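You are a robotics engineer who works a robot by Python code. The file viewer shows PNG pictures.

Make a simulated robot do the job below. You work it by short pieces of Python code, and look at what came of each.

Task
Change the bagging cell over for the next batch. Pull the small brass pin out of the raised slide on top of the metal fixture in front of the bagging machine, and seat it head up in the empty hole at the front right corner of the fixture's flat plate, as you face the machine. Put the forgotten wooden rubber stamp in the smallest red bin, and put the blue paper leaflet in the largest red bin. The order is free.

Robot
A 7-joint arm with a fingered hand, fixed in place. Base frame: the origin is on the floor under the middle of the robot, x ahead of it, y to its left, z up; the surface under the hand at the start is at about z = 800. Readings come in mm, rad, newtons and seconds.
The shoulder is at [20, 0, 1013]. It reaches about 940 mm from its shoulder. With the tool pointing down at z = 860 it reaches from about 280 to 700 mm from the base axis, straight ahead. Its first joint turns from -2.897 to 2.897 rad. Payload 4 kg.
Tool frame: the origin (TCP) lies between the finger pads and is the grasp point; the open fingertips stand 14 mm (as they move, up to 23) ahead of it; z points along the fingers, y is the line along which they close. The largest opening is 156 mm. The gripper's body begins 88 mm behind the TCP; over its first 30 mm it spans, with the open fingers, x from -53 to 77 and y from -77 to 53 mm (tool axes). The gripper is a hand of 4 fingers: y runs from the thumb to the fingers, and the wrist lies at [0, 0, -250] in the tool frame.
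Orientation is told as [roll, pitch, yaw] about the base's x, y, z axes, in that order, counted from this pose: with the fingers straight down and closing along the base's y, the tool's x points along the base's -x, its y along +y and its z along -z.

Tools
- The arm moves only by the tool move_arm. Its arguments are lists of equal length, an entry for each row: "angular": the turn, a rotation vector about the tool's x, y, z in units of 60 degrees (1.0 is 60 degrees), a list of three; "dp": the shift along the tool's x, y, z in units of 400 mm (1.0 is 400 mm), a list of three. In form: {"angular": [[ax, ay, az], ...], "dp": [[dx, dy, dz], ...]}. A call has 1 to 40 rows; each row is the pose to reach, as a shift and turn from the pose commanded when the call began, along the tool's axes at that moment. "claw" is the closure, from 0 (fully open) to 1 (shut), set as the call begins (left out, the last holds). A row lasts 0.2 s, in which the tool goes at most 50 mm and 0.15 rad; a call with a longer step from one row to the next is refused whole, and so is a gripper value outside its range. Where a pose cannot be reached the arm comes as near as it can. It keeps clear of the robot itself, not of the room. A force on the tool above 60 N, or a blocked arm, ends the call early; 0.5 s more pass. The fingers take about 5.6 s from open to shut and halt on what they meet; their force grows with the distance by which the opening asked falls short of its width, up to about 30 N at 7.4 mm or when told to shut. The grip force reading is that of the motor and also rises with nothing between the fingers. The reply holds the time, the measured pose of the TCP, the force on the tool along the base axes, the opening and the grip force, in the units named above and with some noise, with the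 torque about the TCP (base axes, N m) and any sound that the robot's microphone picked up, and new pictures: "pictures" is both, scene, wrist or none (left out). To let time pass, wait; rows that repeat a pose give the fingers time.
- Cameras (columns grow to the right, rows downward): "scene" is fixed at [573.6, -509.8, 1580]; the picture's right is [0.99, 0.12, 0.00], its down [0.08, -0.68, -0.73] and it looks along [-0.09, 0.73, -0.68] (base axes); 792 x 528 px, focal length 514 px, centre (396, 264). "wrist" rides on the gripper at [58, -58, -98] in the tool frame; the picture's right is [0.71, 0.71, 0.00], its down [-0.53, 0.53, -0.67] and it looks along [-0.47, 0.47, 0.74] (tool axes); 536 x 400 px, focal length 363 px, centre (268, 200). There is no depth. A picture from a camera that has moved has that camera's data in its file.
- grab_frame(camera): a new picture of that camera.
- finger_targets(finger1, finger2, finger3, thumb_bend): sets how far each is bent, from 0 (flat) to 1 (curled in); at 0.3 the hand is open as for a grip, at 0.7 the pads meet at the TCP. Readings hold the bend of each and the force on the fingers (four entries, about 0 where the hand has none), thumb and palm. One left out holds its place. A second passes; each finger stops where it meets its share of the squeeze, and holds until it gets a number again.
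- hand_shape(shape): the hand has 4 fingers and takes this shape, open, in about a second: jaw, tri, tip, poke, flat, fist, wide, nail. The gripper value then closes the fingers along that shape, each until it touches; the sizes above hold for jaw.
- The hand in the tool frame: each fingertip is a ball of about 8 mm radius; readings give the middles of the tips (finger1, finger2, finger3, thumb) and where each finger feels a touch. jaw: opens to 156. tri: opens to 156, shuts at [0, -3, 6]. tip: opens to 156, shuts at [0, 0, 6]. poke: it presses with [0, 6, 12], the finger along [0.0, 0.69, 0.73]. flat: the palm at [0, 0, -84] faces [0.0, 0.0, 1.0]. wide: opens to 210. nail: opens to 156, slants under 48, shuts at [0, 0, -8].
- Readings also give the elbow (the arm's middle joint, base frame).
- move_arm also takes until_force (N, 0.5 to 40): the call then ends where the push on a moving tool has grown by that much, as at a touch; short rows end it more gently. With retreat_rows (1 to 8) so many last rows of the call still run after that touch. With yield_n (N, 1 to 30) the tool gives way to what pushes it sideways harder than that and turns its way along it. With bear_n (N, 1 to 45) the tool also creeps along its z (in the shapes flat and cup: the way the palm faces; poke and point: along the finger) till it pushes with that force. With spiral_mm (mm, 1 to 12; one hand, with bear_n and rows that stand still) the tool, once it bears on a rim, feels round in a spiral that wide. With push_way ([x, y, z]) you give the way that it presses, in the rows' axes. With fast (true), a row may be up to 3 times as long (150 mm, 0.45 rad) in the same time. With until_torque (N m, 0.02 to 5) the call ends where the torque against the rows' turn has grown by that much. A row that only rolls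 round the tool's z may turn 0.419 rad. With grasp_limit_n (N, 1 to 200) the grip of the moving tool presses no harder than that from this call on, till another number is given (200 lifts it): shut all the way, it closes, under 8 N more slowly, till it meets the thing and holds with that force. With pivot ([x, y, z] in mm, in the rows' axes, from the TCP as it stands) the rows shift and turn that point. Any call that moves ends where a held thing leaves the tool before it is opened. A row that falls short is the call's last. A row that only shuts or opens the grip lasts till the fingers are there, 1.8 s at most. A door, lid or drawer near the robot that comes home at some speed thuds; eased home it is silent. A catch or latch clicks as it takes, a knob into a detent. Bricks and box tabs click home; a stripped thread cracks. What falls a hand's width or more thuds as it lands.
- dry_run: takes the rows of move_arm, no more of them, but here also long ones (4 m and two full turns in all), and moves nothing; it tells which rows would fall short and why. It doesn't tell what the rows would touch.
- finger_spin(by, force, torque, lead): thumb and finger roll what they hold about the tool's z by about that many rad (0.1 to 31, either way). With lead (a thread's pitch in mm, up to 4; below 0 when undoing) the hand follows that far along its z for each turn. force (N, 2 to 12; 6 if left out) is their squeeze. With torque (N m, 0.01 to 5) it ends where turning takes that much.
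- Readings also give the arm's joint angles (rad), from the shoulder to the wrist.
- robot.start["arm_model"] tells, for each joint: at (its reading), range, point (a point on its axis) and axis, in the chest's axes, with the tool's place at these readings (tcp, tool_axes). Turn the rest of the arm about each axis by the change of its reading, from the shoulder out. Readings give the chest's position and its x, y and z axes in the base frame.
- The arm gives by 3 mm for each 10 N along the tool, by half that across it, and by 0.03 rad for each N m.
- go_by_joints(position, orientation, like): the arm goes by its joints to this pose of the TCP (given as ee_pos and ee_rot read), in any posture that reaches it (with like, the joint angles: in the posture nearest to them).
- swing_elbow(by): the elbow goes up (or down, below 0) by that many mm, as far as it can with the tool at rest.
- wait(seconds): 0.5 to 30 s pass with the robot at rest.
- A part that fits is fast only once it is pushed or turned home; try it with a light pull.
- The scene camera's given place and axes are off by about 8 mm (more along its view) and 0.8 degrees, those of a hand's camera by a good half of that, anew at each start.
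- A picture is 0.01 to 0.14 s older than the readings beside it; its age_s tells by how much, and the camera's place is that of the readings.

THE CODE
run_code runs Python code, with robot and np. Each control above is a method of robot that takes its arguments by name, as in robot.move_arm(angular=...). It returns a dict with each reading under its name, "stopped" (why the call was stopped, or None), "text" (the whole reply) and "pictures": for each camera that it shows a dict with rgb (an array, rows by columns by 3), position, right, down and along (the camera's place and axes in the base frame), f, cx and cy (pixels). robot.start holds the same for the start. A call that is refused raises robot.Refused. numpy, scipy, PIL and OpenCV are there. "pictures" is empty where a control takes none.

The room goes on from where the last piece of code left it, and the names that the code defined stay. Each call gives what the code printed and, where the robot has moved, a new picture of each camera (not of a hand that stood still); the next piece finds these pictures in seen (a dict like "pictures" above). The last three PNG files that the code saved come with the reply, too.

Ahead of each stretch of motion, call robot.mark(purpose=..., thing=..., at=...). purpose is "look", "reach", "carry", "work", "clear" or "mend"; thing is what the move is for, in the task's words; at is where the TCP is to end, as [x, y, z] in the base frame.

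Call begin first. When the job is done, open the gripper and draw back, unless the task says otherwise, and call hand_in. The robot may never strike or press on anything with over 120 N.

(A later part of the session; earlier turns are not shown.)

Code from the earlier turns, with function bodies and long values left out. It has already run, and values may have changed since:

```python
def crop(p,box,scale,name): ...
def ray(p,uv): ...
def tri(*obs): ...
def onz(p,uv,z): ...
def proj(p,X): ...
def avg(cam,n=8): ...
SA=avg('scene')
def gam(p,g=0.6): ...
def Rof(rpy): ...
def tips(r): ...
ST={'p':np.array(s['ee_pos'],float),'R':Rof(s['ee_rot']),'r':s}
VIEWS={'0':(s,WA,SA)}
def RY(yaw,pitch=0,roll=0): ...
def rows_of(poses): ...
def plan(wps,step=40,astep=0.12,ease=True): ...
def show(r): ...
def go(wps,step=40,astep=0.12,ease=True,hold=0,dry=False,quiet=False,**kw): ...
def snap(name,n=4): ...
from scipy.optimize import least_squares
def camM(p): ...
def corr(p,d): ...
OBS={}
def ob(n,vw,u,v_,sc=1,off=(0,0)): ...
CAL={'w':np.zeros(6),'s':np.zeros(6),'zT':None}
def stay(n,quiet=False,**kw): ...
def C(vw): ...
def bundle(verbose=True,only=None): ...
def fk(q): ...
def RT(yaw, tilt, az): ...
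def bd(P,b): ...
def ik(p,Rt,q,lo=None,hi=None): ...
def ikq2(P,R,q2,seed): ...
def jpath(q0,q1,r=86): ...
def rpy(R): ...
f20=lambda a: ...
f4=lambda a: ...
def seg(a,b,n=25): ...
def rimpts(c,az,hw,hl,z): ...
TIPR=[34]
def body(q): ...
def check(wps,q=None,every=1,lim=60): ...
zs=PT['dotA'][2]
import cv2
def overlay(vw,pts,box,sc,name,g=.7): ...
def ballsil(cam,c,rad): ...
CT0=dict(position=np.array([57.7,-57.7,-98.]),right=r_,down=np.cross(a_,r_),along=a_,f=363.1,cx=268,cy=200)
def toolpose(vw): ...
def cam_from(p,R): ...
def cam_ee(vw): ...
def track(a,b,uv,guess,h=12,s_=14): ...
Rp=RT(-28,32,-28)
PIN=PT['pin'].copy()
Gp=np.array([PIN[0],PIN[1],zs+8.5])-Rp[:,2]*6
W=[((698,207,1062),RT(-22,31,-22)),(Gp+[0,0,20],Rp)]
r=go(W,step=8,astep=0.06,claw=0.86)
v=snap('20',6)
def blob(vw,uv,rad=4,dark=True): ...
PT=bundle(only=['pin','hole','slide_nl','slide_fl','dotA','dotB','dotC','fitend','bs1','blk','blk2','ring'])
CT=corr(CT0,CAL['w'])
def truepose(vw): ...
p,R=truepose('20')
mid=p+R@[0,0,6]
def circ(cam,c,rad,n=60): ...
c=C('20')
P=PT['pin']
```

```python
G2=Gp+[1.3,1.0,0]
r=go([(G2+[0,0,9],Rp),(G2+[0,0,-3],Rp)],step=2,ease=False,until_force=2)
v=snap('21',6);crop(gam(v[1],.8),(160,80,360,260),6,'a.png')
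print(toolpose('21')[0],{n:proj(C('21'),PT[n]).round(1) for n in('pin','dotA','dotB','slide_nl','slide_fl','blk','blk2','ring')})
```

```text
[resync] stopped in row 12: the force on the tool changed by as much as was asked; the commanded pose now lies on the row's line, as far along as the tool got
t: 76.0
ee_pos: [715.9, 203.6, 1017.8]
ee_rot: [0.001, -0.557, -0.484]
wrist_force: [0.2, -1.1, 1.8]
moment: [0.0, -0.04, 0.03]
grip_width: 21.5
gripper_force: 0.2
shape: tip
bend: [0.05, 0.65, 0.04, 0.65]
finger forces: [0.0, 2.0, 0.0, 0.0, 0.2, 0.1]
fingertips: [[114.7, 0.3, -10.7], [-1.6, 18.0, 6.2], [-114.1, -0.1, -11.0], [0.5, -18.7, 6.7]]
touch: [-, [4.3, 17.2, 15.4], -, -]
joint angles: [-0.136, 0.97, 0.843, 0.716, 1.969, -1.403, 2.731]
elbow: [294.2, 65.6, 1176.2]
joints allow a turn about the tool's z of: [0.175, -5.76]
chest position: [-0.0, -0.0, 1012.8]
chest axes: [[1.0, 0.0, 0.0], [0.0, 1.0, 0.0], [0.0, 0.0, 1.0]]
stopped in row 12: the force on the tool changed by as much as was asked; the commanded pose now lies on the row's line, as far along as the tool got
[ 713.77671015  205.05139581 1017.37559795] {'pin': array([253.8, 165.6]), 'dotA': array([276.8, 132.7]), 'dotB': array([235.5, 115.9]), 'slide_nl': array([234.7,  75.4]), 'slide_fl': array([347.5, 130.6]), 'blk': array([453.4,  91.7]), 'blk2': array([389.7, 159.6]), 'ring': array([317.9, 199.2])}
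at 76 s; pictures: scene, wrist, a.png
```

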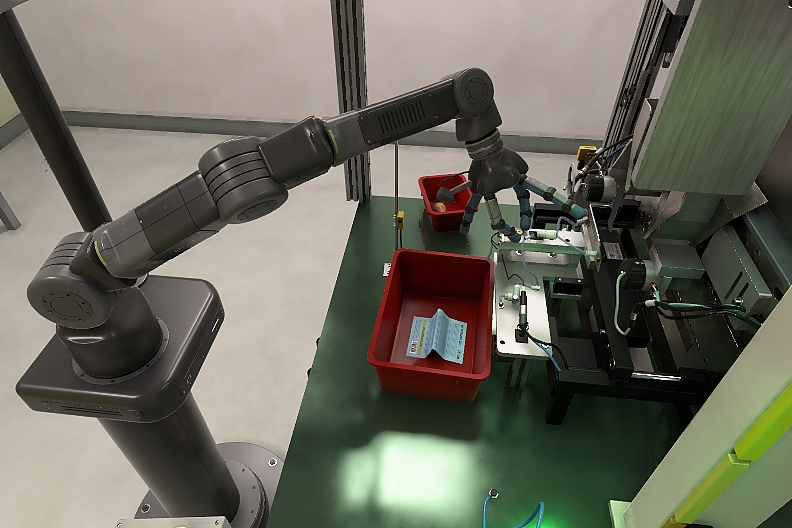

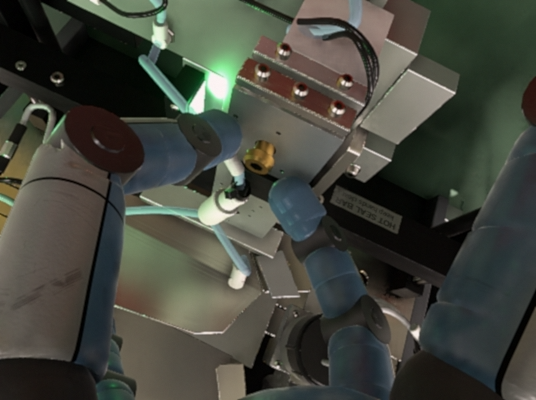

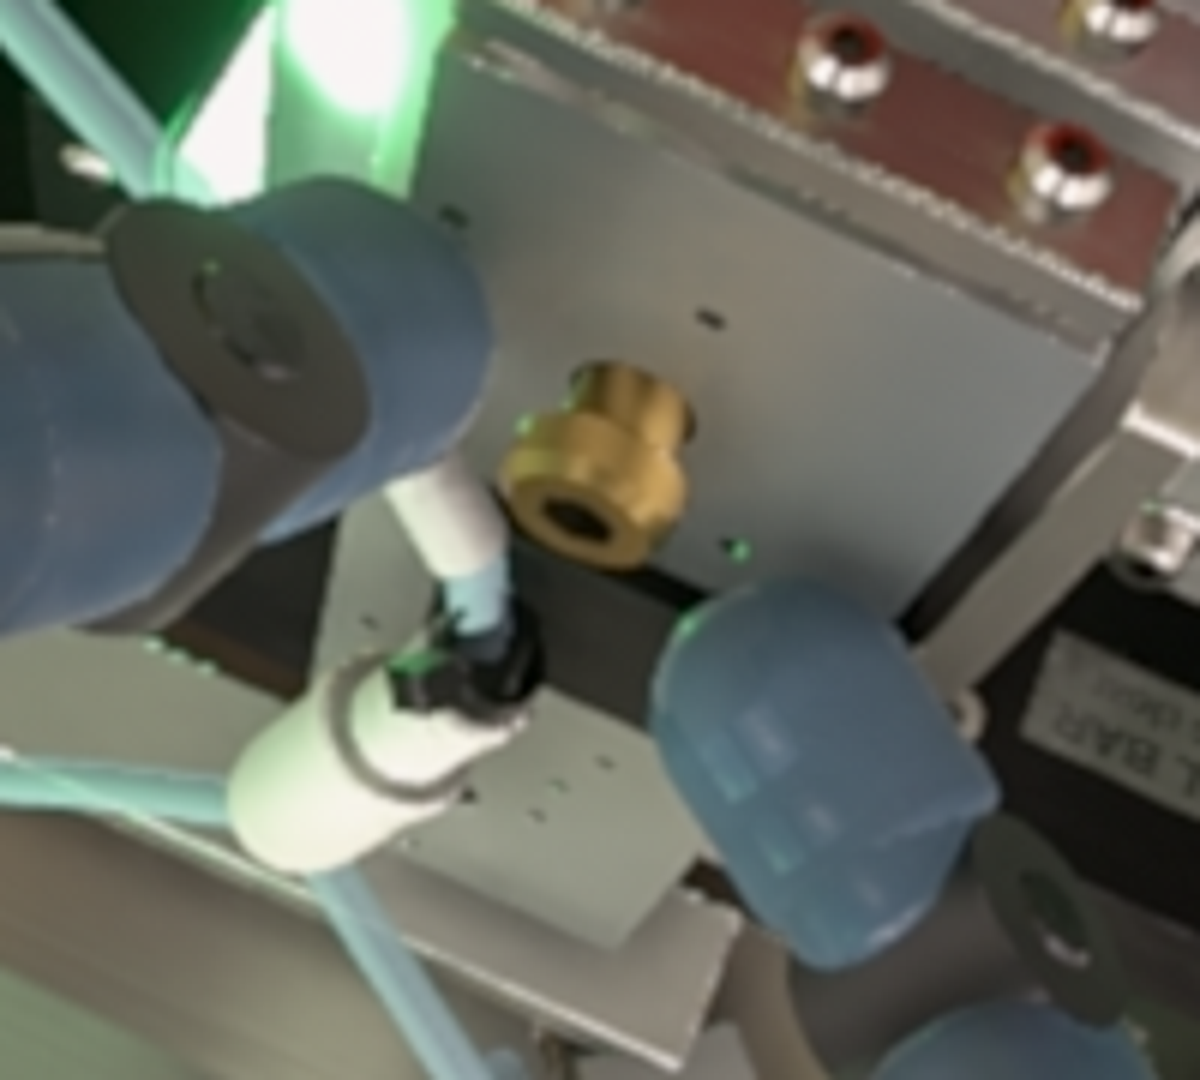

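```python
def auto(vw,names,rad=3.5,off=(0,0),dark=True):
    for n in names: ob(n,vw,*blob(vw,proj(C(vw),PT[n])+off,rad,dark))
auto('21',['dotA'],off=(1.5,.5));ob('dotB','21',453,215,6,(160,80));ob('dotC','21',733,547,6,(160,80));ob('pin','21',578,519,6,(160,80));ob('slide_fl','21',1141,303,6,(160,80));ob('pin','20',432,708,20,(255,100))
PT=bundle(only=['pin','dotA','dotB','dotC','slide_fl'])
CT=corr(CT0,CAL['w'])
p,R=truepose('21');print('true',p,rpy(R),'cmd',ST['p'])
print('pin top in tool',R.T@(PT['pin']-p),'head side',R.T@(PT['pin']-[0,0,1]-p))
hx=np.array([np.cos(np.radians(-28)),np.sin(np.radians(-28)),0])
mid=p+R@[0,0,6.7];dlt=PT['pin']-mid;print('delta',dlt,'along tilt',dlt@hx,'along pinch',dlt@R[:,1],'touch z',(p+R@[4.3,17.2,15.4]))
overlay('21',[(ballsil(CT,np.array(t),8),(255,255,0)) for t in [(0,18.3,6),(0,-18.5,6)]]+[([proj(CT,(0,y,6.7)) for y in np.linspace(-11,11,60)],(255,0,0))],(160,80,360,260),6,'a.png')
```

```text
w [ 3.67  2.62 -5.02  0.03  0.34 -0.06] s [  7.29   3.67 -13.61   0.11   0.02   0.29] zT 800.0 cost 24.3
pin [ 717.4  202.5 1010.4] {'S': [0.3, -0.2], '0': [0.1, -0.1], '19': [0.1, 0.2], '20': [0.1, -0.1], '21': [-0.2, -0.1]}
slide_fl [687.  225.  999.9] {'S': [0.1, 0.3], '0': [-0.6, -0.1], '19': [0.5, -0.2], '20': [0.1, 0.1], '21': [-0.1, 0.2]}
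dotA [ 704.3  204.8 1001.2] {'19': [-0.0, -0.1], 'S': [-0.2, 0.1], '20': [0.0, 0.3], '21': [-0.0, -0.2]}
dotB [ 706.5  188.4 1001. ] {'19': [0.0, 0.2], '20': [-0.7, -0.5], '21': [0.6, 0.3]}
dotC [ 729.3  212.9 1001.2] {'19': [0.0, 0.1], '20': [0.3, 0.3], '21': [-0.3, -0.3]}
{'S0': [1.5, -0.1], 'S1': [0.1, 0.1], 'S2': [0.9, 0.8], 'S3': [-0.6, 0.4], 'S4': [1.7, -0.1], 'S5': [-1.0, -0.6], 'S6': [-1.0, 0.4]}
{'0': [-0.19, -0.03, 0.01, 0.03, -0.04, -0.04], '1': [0.56, 0.0, -0.18, -0.01, 0.11, -0.02], '10': [-0.19, -0.3, -0.02, 0.03, -0.02, -0.0], '13': [0.06, -0.13, -0.03, 0.02, 0.01, 0.0], '19': [0.33, 0.3, -0.18, -0.05, 0.04, 0.0], '2': [-0.27, 0.45, -0.04, -0.06, -0.04, 0.02], '20': [0.09, -0.28, -0.18, 0.04, 0.03, -0.0], '21': [-0.28, -0.13, 0.38, 0.02, -0.04, 0.01], '7': [0.05, 0.08, 0.08, -0.01, 0.01, 0.0], '8': [-0.29, -0.19, 0.02, 0.04, -0.06, -0.02], '9': [0.28, 0.33, 0.03, -0.05, 0.04, 0.04]}
true [ 714.13457721  204.66765527 1017.21563766] [-9.78343158e-05 -5.59521496e-01 -4.84370579e-01] cmd [ 715.9  203.6 1017.8]
pin top in tool [ 0.35998909 -0.39303157  7.81259871] head side [ 0.89076981 -0.39294865  8.6601079 ]
delta [ 0.06953138 -0.48082835 -1.13398031] along tilt 0.28712780291517237 along pinch -0.39303156785141424 touch z [ 726.15254094  217.77808231 1001.88021296]
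at 76 s; pictures: a.png
```

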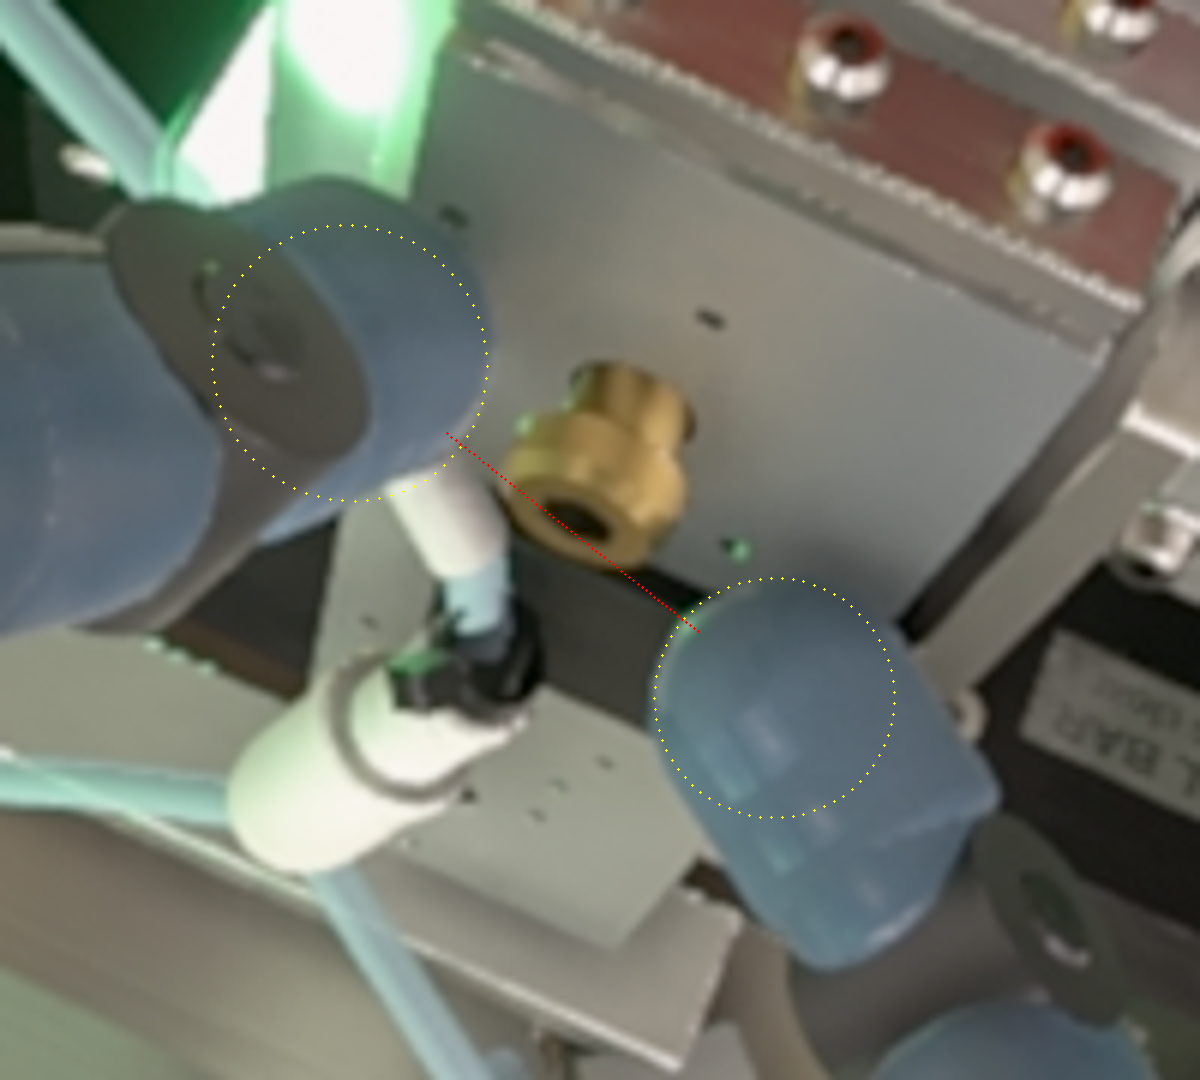

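```python
dn=lambda:(ST['R'].T@[0,0,-1.]).tolist()
robot.mark(purpose='work',thing='small brass pin',at=[715,204,1016])
r=stay(5,bear_n=7,push_way=dn())
v=snap('22',4);crop(gam(v[1],.8),(160,80,360,260),5,'a.png')
r=stay(3,bear_n=7,push_way=dn(),claw=1.0,grasp_limit_n=10)
v=snap('23',6);crop(gam(v[1],.8),(160,80,360,260),5,'b.png')
print(toolpose('22')[0],toolpose('23')[0])
```

```text
t: 77.3
ee_pos: [715.3, 203.4, 1017.9]
ee_rot: [0.005, -0.559, -0.488]
wrist_force: [-1.6, 0.3, 5.4]
mean force: [-0.59, 0.15, 4.97]
moment: [0.1, -0.04, 0.03]
grip_width: 24.0
gripper_force: 0.1
shape: tip
bend: [0.05, 0.65, 0.04, 0.64]
finger forces: [0.1, 7.2, 0.1, 0.1, 0.6, 0.1]
fingertips: [[114.7, 0.3, -10.7], [-0.1, 18.8, 3.8], [-114.1, -0.1, -11.0], [0.0, -19.2, 6.2]]
touch: [-, [3.9, 16.4, 13.6], -, [4.4, -20.2, 14.7]]
joint angles: [-0.133, 0.969, 0.845, 0.724, 1.969, -1.396, 2.737]
elbow: [295.9, 64.5, 1176.9]
joints allow a turn about the tool's z of: [0.175, -5.76]
chest position: [-0.1, -0.0, 1012.8]
chest axes: [[1.0, 0.0, 0.0002], [0.0, 1.0, 0.0], [-0.0002, 0.0, 1.0]]
t: 78.5
ee_pos: [715.7, 202.1, 1014.3]
ee_rot: [-0.008, -0.56, -0.483]
wrist_force: [0.4, -1.0, 0.4]
mean force: [-0.11, -3.14, 3.76]
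moment: [-0.04, 0.02, 0.04]
grip_width: 21.4
gripper_force: 9.4
shape: tip
bend: [0.2, 0.71, 0.2, 0.65]
finger forces: [0.0, 4.7, 0.1, 0.0, 6.7, 0.1]
fingertips: [[98.5, 0.1, 1.7], [0.1, 10.5, 2.0], [-98.3, 0.5, 0.8], [-0.2, -16.0, 4.9]]
touch: [-, [1.0, 4.0, 3.2], -, [4.6, -16.9, 13.2]]
joint angles: [-0.133, 0.97, 0.84, 0.724, 1.965, -1.4, 2.735]
elbow: [296.6, 64.4, 1174.3]
joints allow a turn about the tool's z of: [0.175, -5.76]
chest position: [-0.0, -0.0, 1012.8]
chest axes: [[1.0, 0.0, 0.0], [0.0, 1.0, 0.0], [0.0, 0.0, 1.0]]
stopped in row 3: the held thing left the tool; the commanded pose is now the measured one
[ 715.00755366  203.69477236 1016.77000052] [ 715.26337991  200.55824233 1014.88932131]
at 79 s; pictures: scene, wrist, a.png, b.png
```

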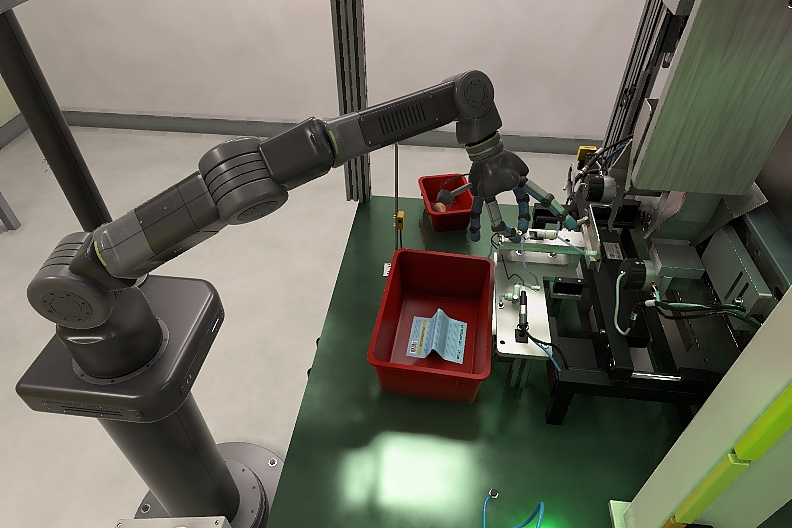

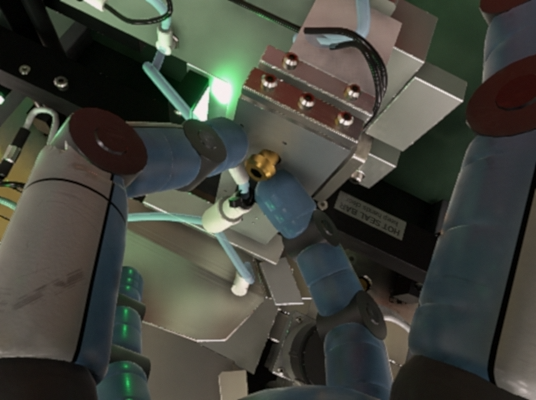

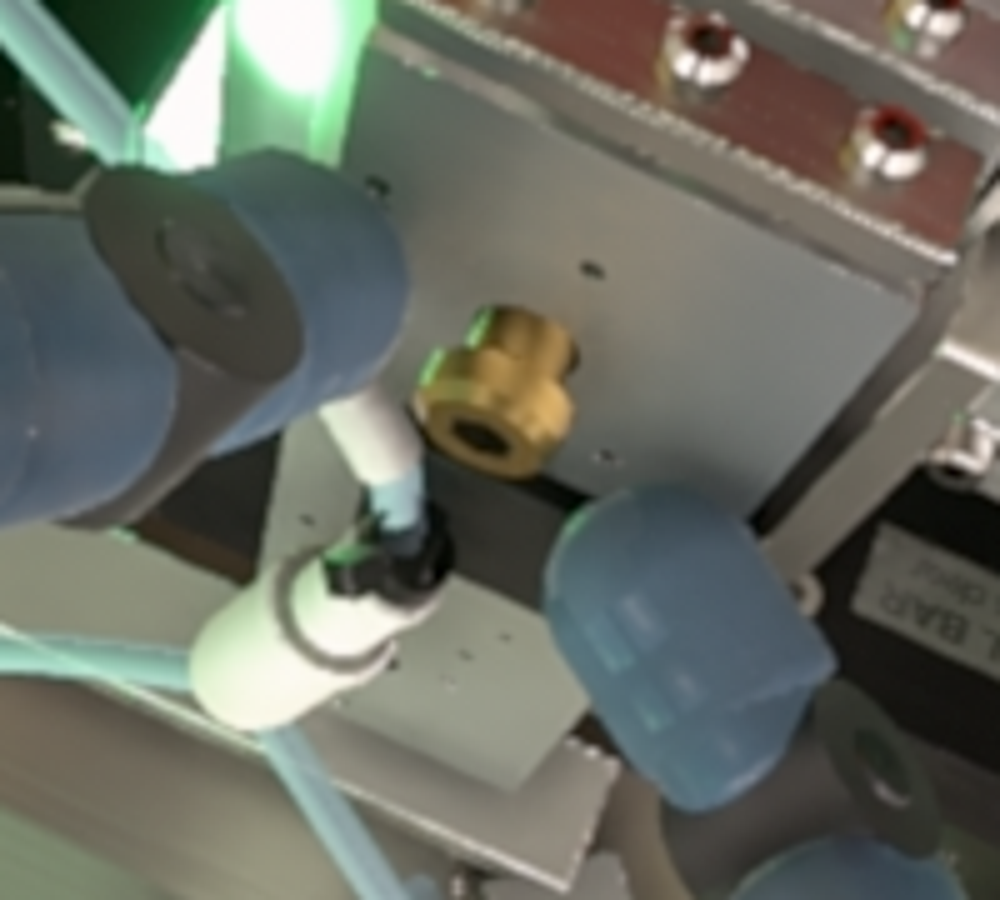

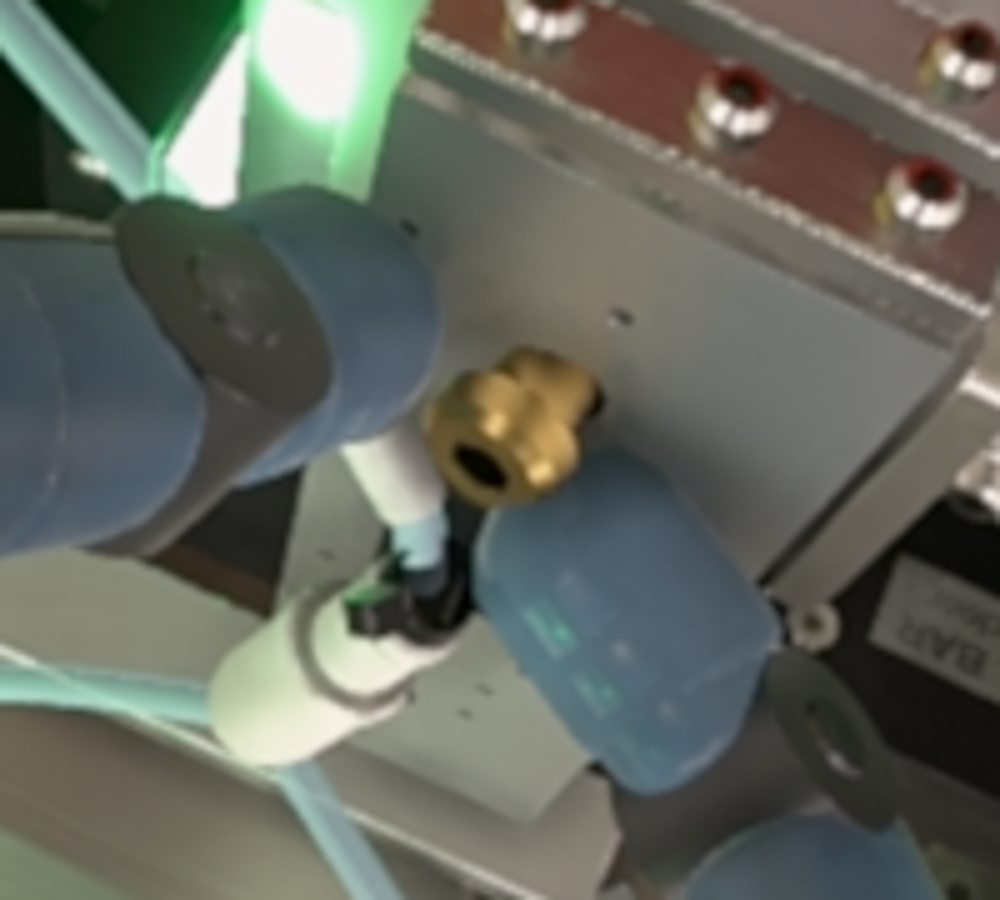

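```python
robot.mark(purpose='mend',thing='small brass pin',at=[715,203,1026])
r=stay(2,claw=0.84,quiet=True)
r=go([((715.5,203.5,1028),Rp)],step=8,quiet=True)
r=robot.hand_shape(shape='nail');show(r)
r=stay(8,claw=0.85)
v=snap('24',6);crop(gam(v[1],.8),(120,80,400,300),4,'a.png');crop(gam(v[2]),(450,160,580,270),9,'b.png')
```

```text
t: 82.0
ee_pos: [715.9, 204.8, 1028.6]
ee_rot: [0.005, -0.554, -0.49]
wrist_force: [0.7, 0.3, -0.5]
moment: [0.01, -0.03, -0.01]
grip_width: 147.5
gripper_force: 0.1
shape: nail
bend: [0.01, 0.31, 0.08, 0.32]
finger forces: [0.0, 0.0, 0.0, 0.0, 0.0, 0.0]
fingertips: [[116.0, -0.2, -10.8], [-0.1, 82.9, 6.9], [-109.6, -0.8, -7.2], [-0.2, -85.0, 6.7]]
joint angles: [-0.152, 0.976, 0.845, 0.665, 1.97, -1.426, 2.705]
elbow: [294.7, 73.5, 1174.8]
chest position: [-0.0, -0.0, 1012.8]
chest axes: [[1.0, 0.0, 0.0], [0.0, 1.0, 0.0], [0.0, 0.0, 1.0]]
t: 86.2
ee_pos: [715.9, 204.8, 1028.6]
ee_rot: [0.005, -0.554, -0.49]
wrist_force: [0.1, 0.7, 0.6]
mean force: [0.08, 0.06, -0.13]
moment: [-0.02, -0.01, 0.01]
grip_width: 22.7
gripper_force: 0.0
shape: nail
bend: [0.01, 0.7, 0.01, 0.58]
finger forces: [0.1, 0.1, 0.1, 0.0, 0.0, 0.0]
fingertips: [[113.7, 0.0, -10.9], [0.6, 19.7, -7.5], [-115.0, 0.0, -11.1], [-0.2, -18.9, -7.3]]
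joint angles: [-0.152, 0.976, 0.845, 0.665, 1.97, -1.424, 2.705]
elbow: [294.7, 73.5, 1174.8]
joints allow a turn about the tool's z of: [0.349, -5.585]
chest position: [-0.0, -0.0, 1012.8]
chest axes: [[1.0, 0.0, 0.0], [0.0, 1.0, 0.0], [0.0, 0.0, 1.0]]
at 86 s; pictures: scene, wrist, a.png, b.png
```

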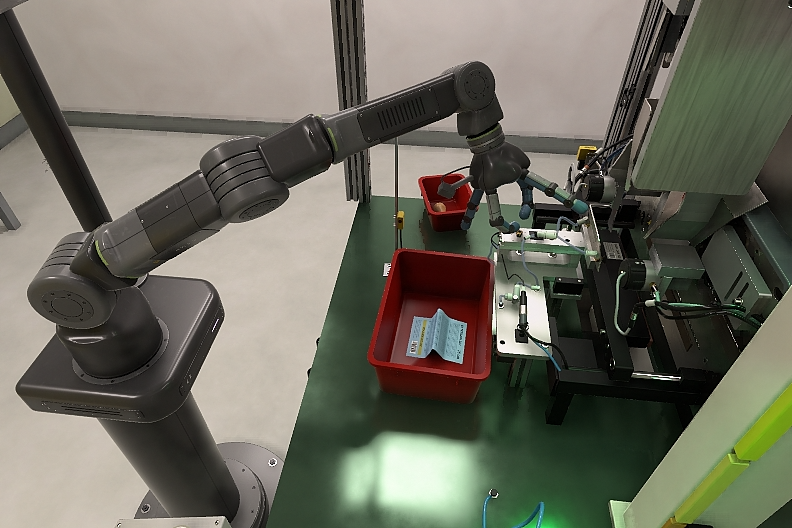

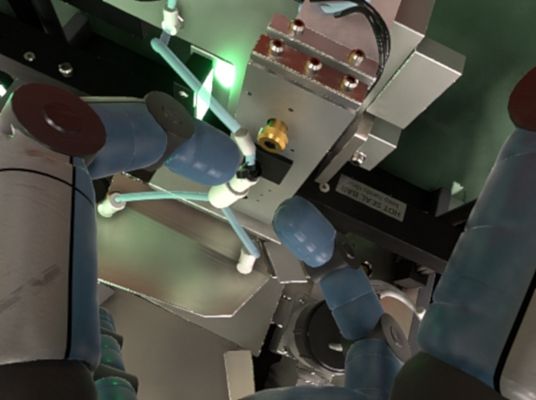

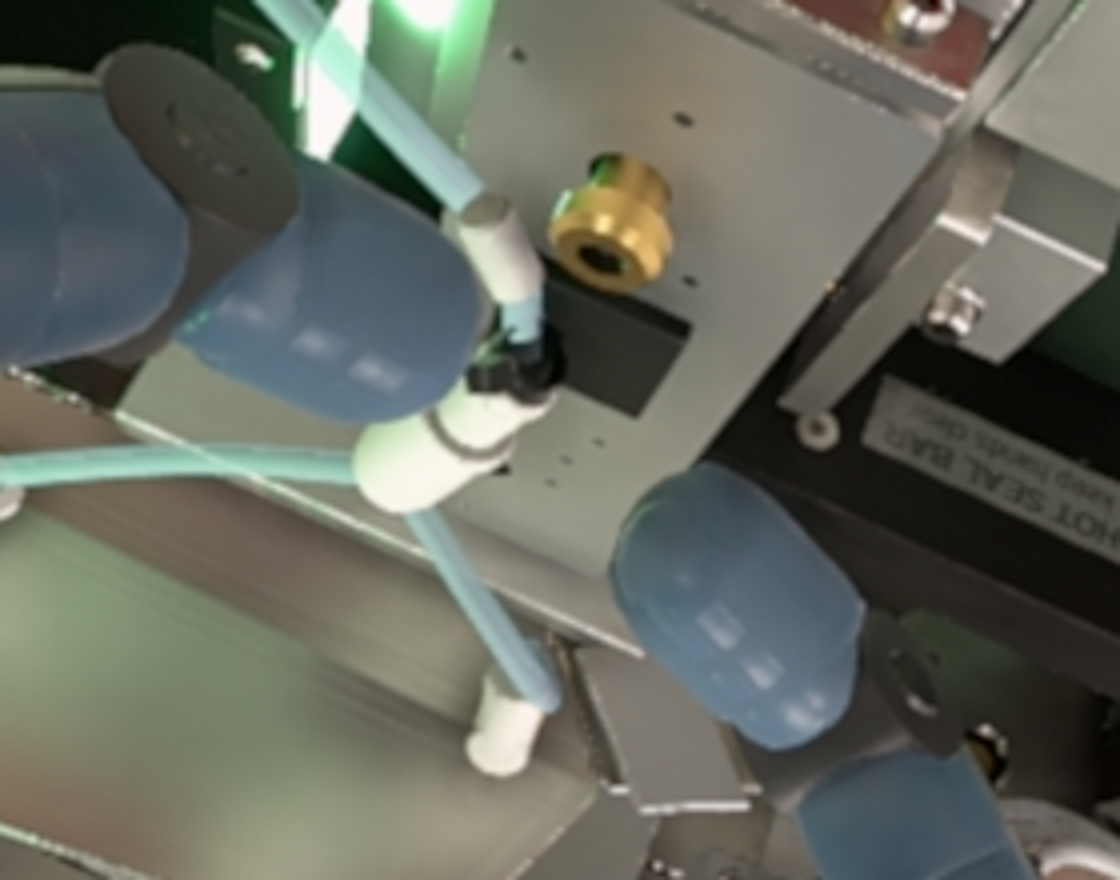

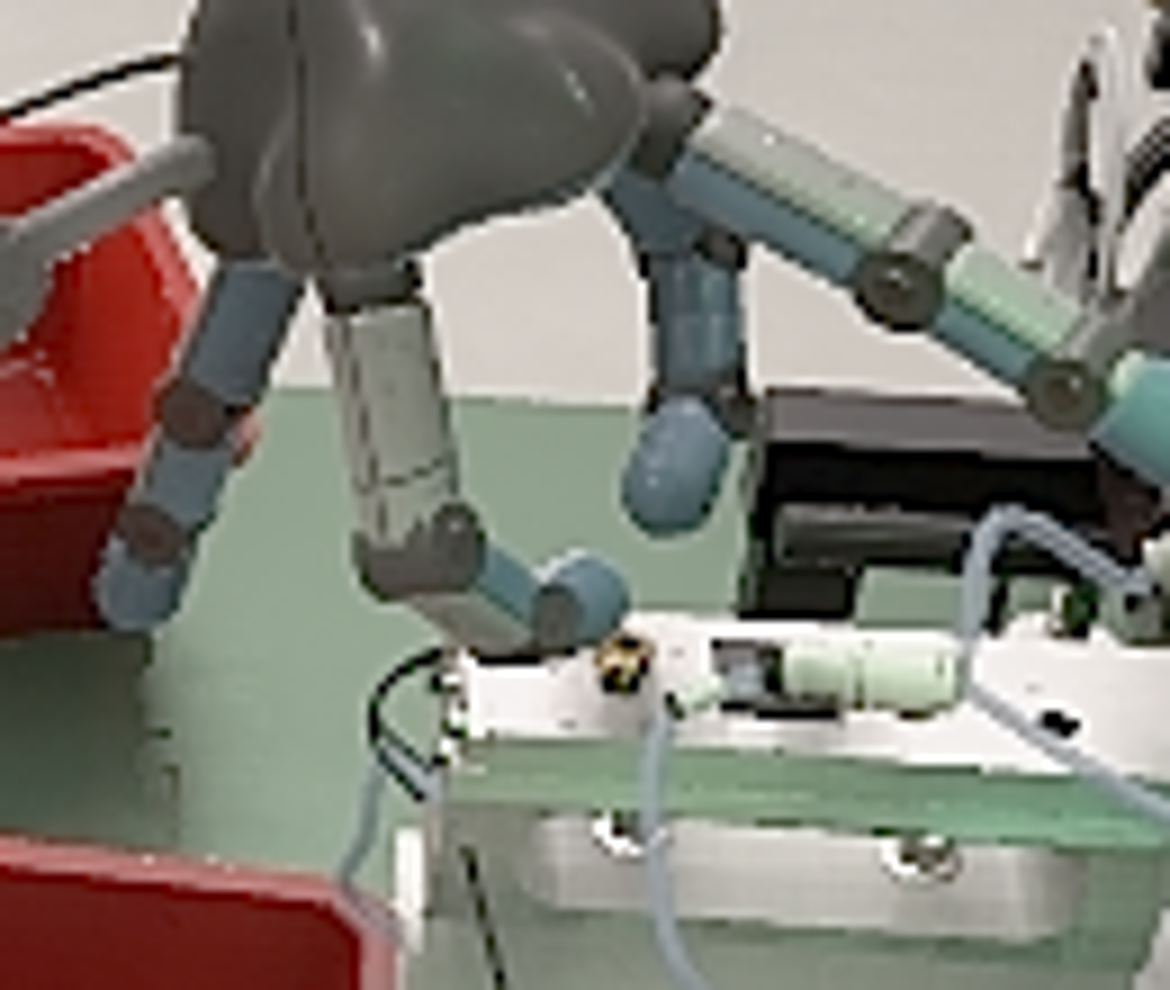

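```python
def locate(vw,obs,sig=(1.2,1.2,1.2,.15,.15,.15)):
    def res(d):
        c=corr(VIEWS[vw][1],CAL['w']+d);return np.r_[np.concatenate([(proj(c,PT[n])-uv)/0.5 for n,uv in obs.items()]),d/sig]
    o=least_squares(res,np.zeros(6));CAL['v'][vw]=o.x;print('loc',vw,o.x.round(2),'res',(o.fun[:-6]*.5).round(1));return truepose(vw)
f_=lambda a:np.array(a)/4+[120,80]
p,R=locate('24',{'dotA':blob('24',f_((683,120)),3.5),'dotB':blob('24',f_((518,54)),3.5),'dotC':blob('24',f_((690,281)),3.5),'blk2':f_((1104,267)),'ring':f_((817,430)),'bs1':f_((253,55))})
print('true',p,'cmd',ST['p'],'pin now',onz(C('24'),f_((603,258)),PT['pin'][2]))
PIN=PT['pin'].copy()
Gn=np.array([PIN[0],PIN[1],1009.])+Rp[:,2]*5.5;print(Gn)
off=np.array([1.0,0,0])*0.5+0.5*(ST['p']-p)*[1,1,0];print('off',off)
r=go([(Gn+off+[0,0,12],Rp),(Gn+off+[0,0,-3],Rp)],step=2,ease=False,until_force=1.8)
v=snap('25',6);crop(gam(v[1],.8),(160,100,360,280),6,'a.png')
print(toolpose('25')[0])
```

```text
loc 24 [-0.47 -0.   -1.32 -0.01 -0.02 -0.04] res [ 0.3  0.  -0.3 -0.1  0.1  0.   0.1 -0.2 -0.   0.3 -0.1 -0. ]
true [ 715.26967852  203.9260794  1027.71745921] cmd [ 715.5  203.5 1028. ] pin now [ 717.   203.4 1010.4]
[ 719.92435477  201.16198171 1004.33573547]
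off [ 0.61516074 -0.2130397   0.        ]
[resync] stopped in row 15: the force on the tool changed by as much as was asked; the commanded pose now lies on the row's line, as far along as the tool got
t: 89.9
ee_pos: [721.1, 202.8, 1004.0]
ee_rot: [0.005, -0.554, -0.49]
wrist_force: [-0.1, 0.0, -0.3]
moment: [-0.01, 0.0, -0.03]
grip_width: 24.0
gripper_force: 0.0
shape: nail
bend: [0.01, 0.7, 0.01, 0.58]
finger forces: [0.1, 0.0, 0.0, 0.0, 0.1, 0.0]
fingertips: [[113.7, 0.0, -10.9], [0.6, 19.7, -7.5], [-115.0, 0.0, -11.1], [0.1, -20.8, -7.9]]
joint angles: [-0.133, 0.991, 0.84, 0.71, 1.965, -1.382, 2.735]
elbow: [298.4, 65.5, 1171.1]
joints allow a turn about the tool's z of: [0.175, -5.76]
chest position: [-0.0, -0.0, 1012.8]
chest axes: [[1.0, 0.0, 0.0], [0.0, 1.0, 0.0], [0.0, 0.0, 1.0]]
stopped in row 15: the force on the tool changed by as much as was asked; the commanded pose now lies on the row's line, as far along as the tool got
[ 721.22833088  200.93086059 1005.5965114 ]
at 90 s; pictures: scene, wrist, a.png
```

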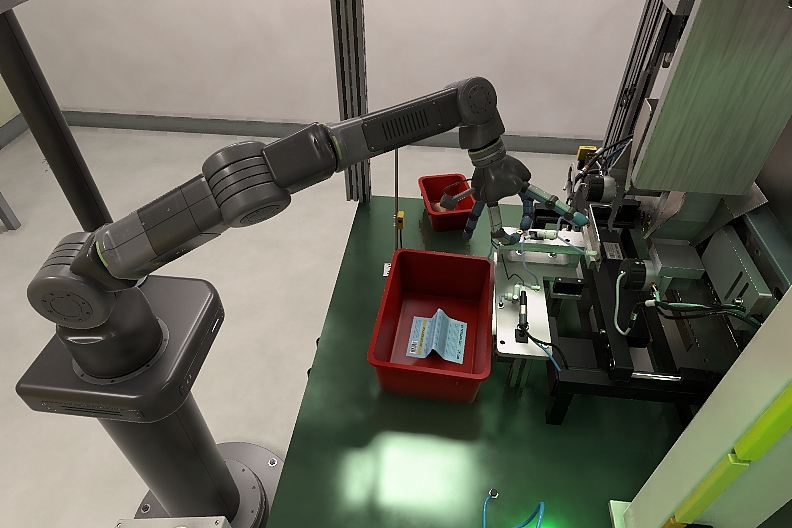

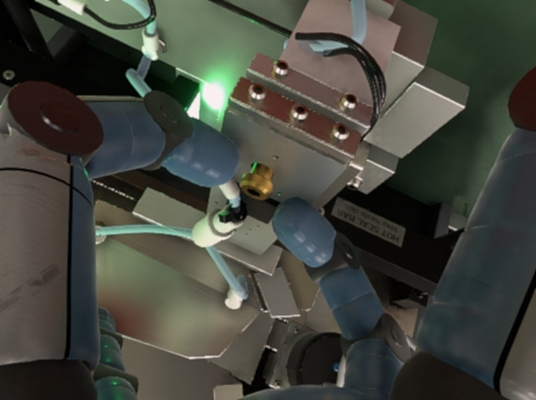

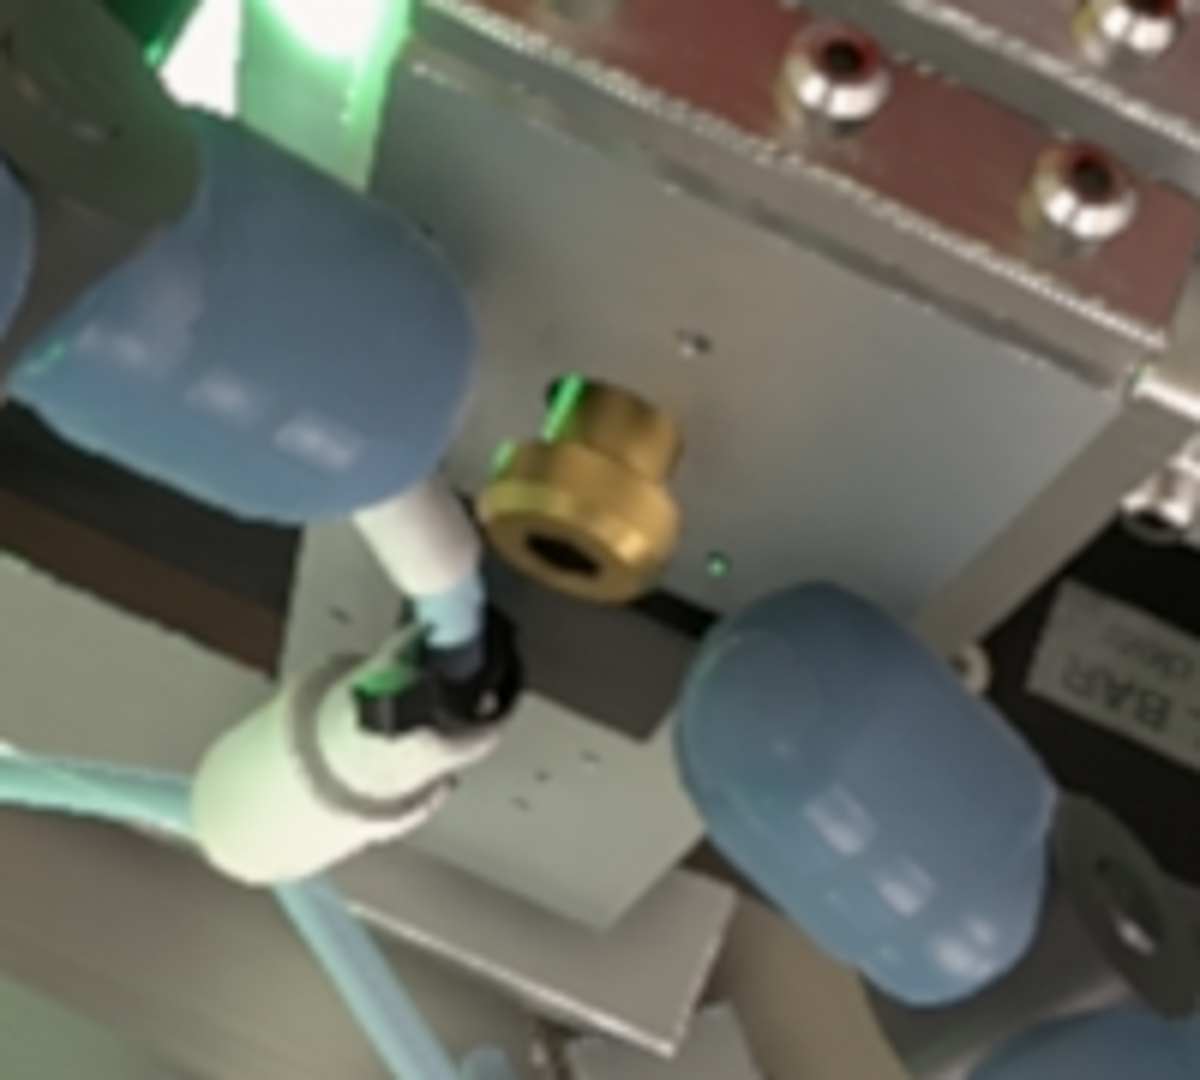

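```python
f_=lambda a:np.array(a)/6+[160,100]
p,R=locate('25',{'dotA':f_((697,343)),'dotC':f_((714,562)),'ring':f_((963,667)),'slide_fl':f_((1165,338))})
pin25=onz(C('25'),f_((562,555)),PT['pin'][2])
print('true',p,'pin',pin25,'in tool',R.T@(pin25-p))
for zt in(-7.5,-5.5,-3.5):
    mid=p+R@[0,0,zt];dlt=pin25-mid;print(zt,'delta',dlt.round(1),'along tilt',(dlt@hx).round(1),'along pinch',(dlt@R[:,1]).round(1))
overlay('25',[(ballsil(CT,np.array(t),8),(255,255,0)) for t in [(0,19.7,-7.5),(0,-20.3,-7.7)]]+[([proj(CT,(0,y,-5.5)) for y in np.linspace(-12,12,60)],(255,0,0))],(160,100,360,280),6,'a.png')
```

```text
loc 25 [ 1.84 -0.76  0.04 -0.02 -0.08  0.06] res [-0.5 -0.4  1.  -0.3 -0.7  0.3  0.1  0.4]
true [ 720.70171864  202.15296792 1004.35844636] pin [ 717.5  203.2 1010.4] in tool [-0.37927654 -0.52622105 -6.88671834]
-7.5 delta [ 0.3 -0.8 -0.3] along tilt 0.6 along pinch -0.5
-5.5 delta [-0.6 -0.3  1.4] along tilt -0.4 along pinch -0.5
-3.5 delta [-1.6  0.2  3.1] along tilt -1.5 along pinch -0.5
at 90 s; pictures: a.png
```

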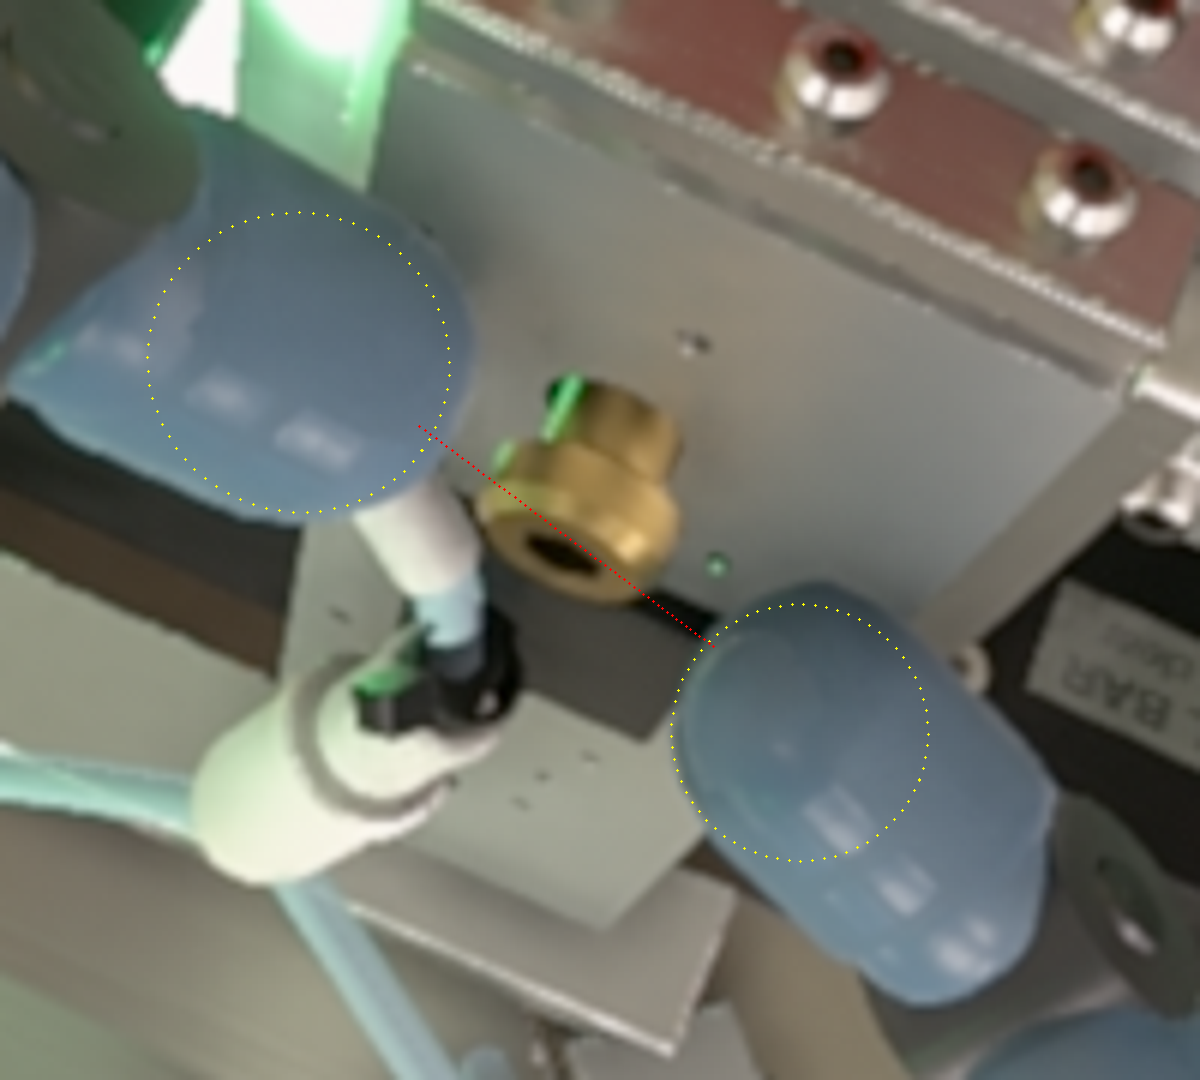

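```python
robot.mark(purpose='work',thing='small brass pin',at=[721,202,1004])
r=stay(3,claw=1.0,grasp_limit_n=6)
v=snap('26',6);crop(gam(v[1],.8),(160,100,360,280),6,'a.png')
print(toolpose('26')[0])
```

```text
t: 91.9
ee_pos: [721.2, 202.7, 1004.2]
ee_rot: [0.005, -0.554, -0.49]
wrist_force: [-0.1, 0.2, -0.3]
mean force: [-0.11, -0.05, 0.04]
moment: [0.02, 0.02, 0.05]
grip_width: 8.0
gripper_force: 5.4
shape: nail
bend: [0.22, 0.74, 0.18, 0.62]
finger forces: [0.0, 4.5, 0.1, 0.1, 4.6, 0.0]
fingertips: [[95.5, 0.2, 2.0], [0.2, 10.9, -7.9], [-99.4, 0.2, 1.4], [0.0, -12.5, -8.3]]
touch: [-, [-0.4, 5.4, -7.2], -, [0.3, -6.0, -7.1]]
joint angles: [-0.133, 0.991, 0.84, 0.71, 1.965, -1.382, 2.735]
elbow: [298.4, 65.5, 1171.1]
joints allow a turn about the tool's z of: [0.175, -5.76]
chest position: [-0.0, -0.0, 1012.8]
chest axes: [[1.0, 0.0, 0.0], [0.0, 1.0, 0.0], [0.0, 0.0, 1.0]]
[ 721.35837349  200.82351252 1005.76272848]
at 92 s; pictures: scene, wrist, a.png
```

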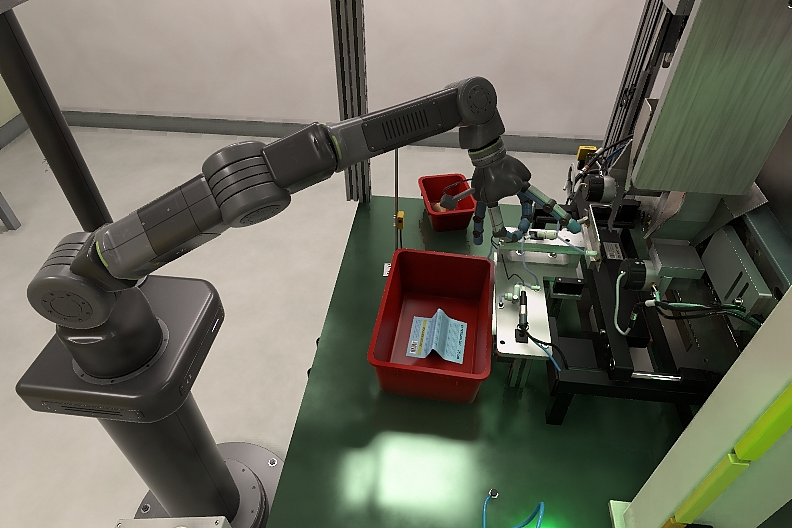

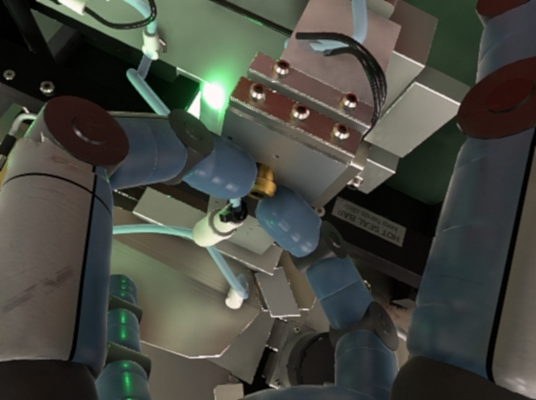

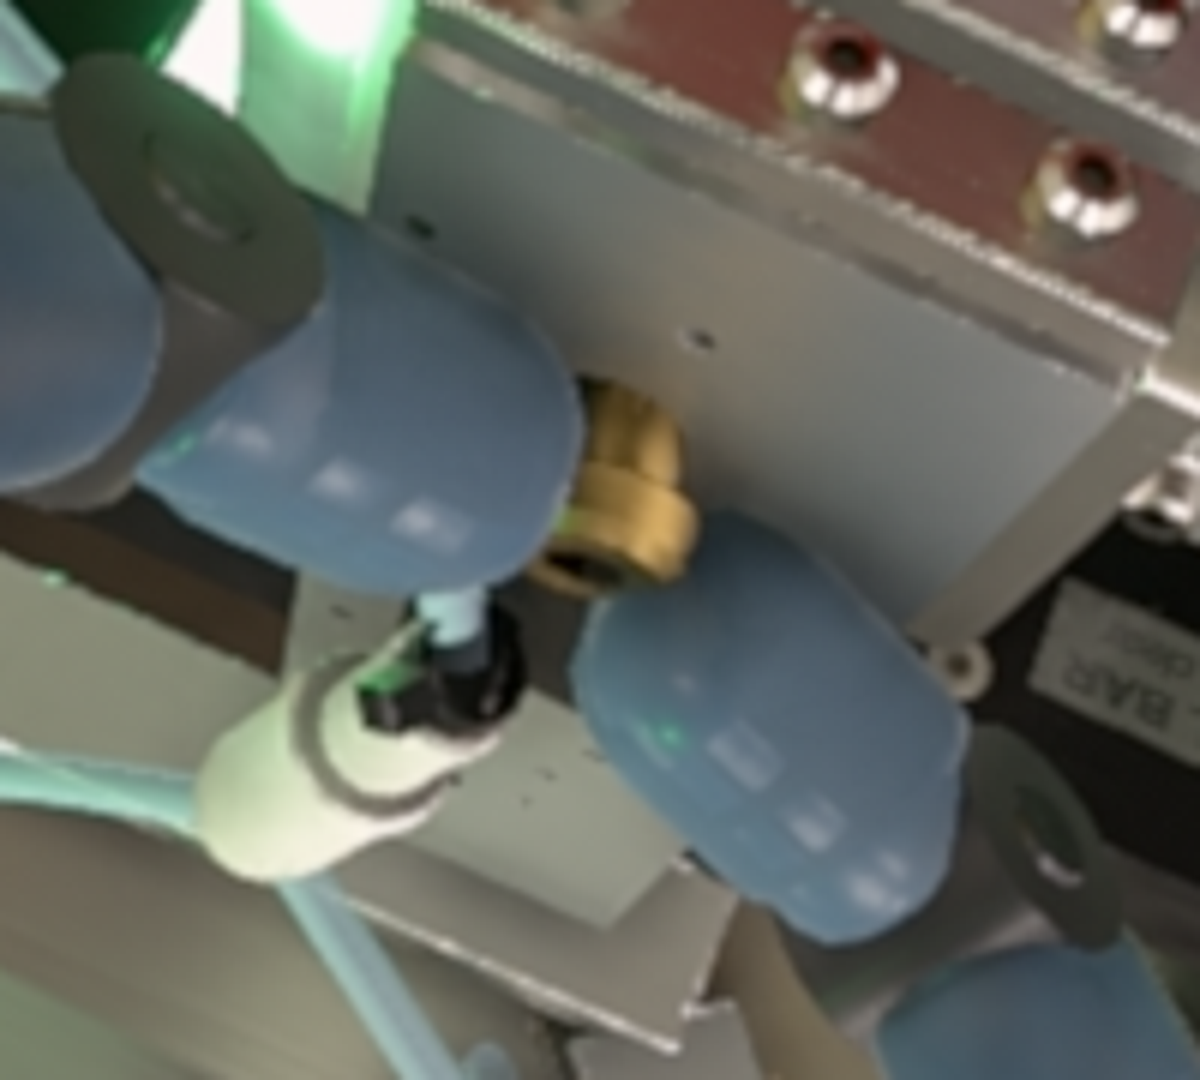

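```python
robot.mark(purpose='work',thing='small brass pin',at=[721,202,1030])
r=go([(ST['p']+[0,-0.5,4.5],None)],step=1.5,ease=False)
v=snap('27',6);crop(gam(v[1],.8),(160,100,360,280),6,'a.png')
print(toolpose('27')[0])
```

```text
t: 93.3
ee_pos: [721.6, 199.1, 1010.3]
ee_rot: [0.006, -0.556, -0.49]
wrist_force: [0.2, -0.3, 0.1]
moment: [-0.03, 0.02, -0.03]
grip_width: 8.2
gripper_force: 6.3
shape: nail
bend: [0.27, 0.74, 0.26, 0.62]
finger forces: [0.1, 5.1, 0.0, 0.0, 4.7, 0.1]
fingertips: [[89.6, -0.3, 3.8], [0.2, 10.9, -7.9], [-89.8, 0.4, 5.2], [0.0, -12.5, -8.3]]
touch: [-, [-0.2, 5.0, -8.3], -, [-0.6, -6.6, -7.2]]
joint angles: [-0.133, 0.99, 0.84, 0.703, 1.967, -1.388, 2.726]
elbow: [296.0, 63.6, 1171.8]
joints allow a turn about the tool's z of: [0.175, -5.76]
chest position: [-0.0, -0.0, 1012.8]
chest axes: [[1.0, 0.0, 0.0], [0.0, 1.0, 0.0], [0.0, 0.0, 1.0]]
[ 720.90196405  200.03996873 1009.03869543]
at 93 s; pictures: scene, wrist, a.png
```

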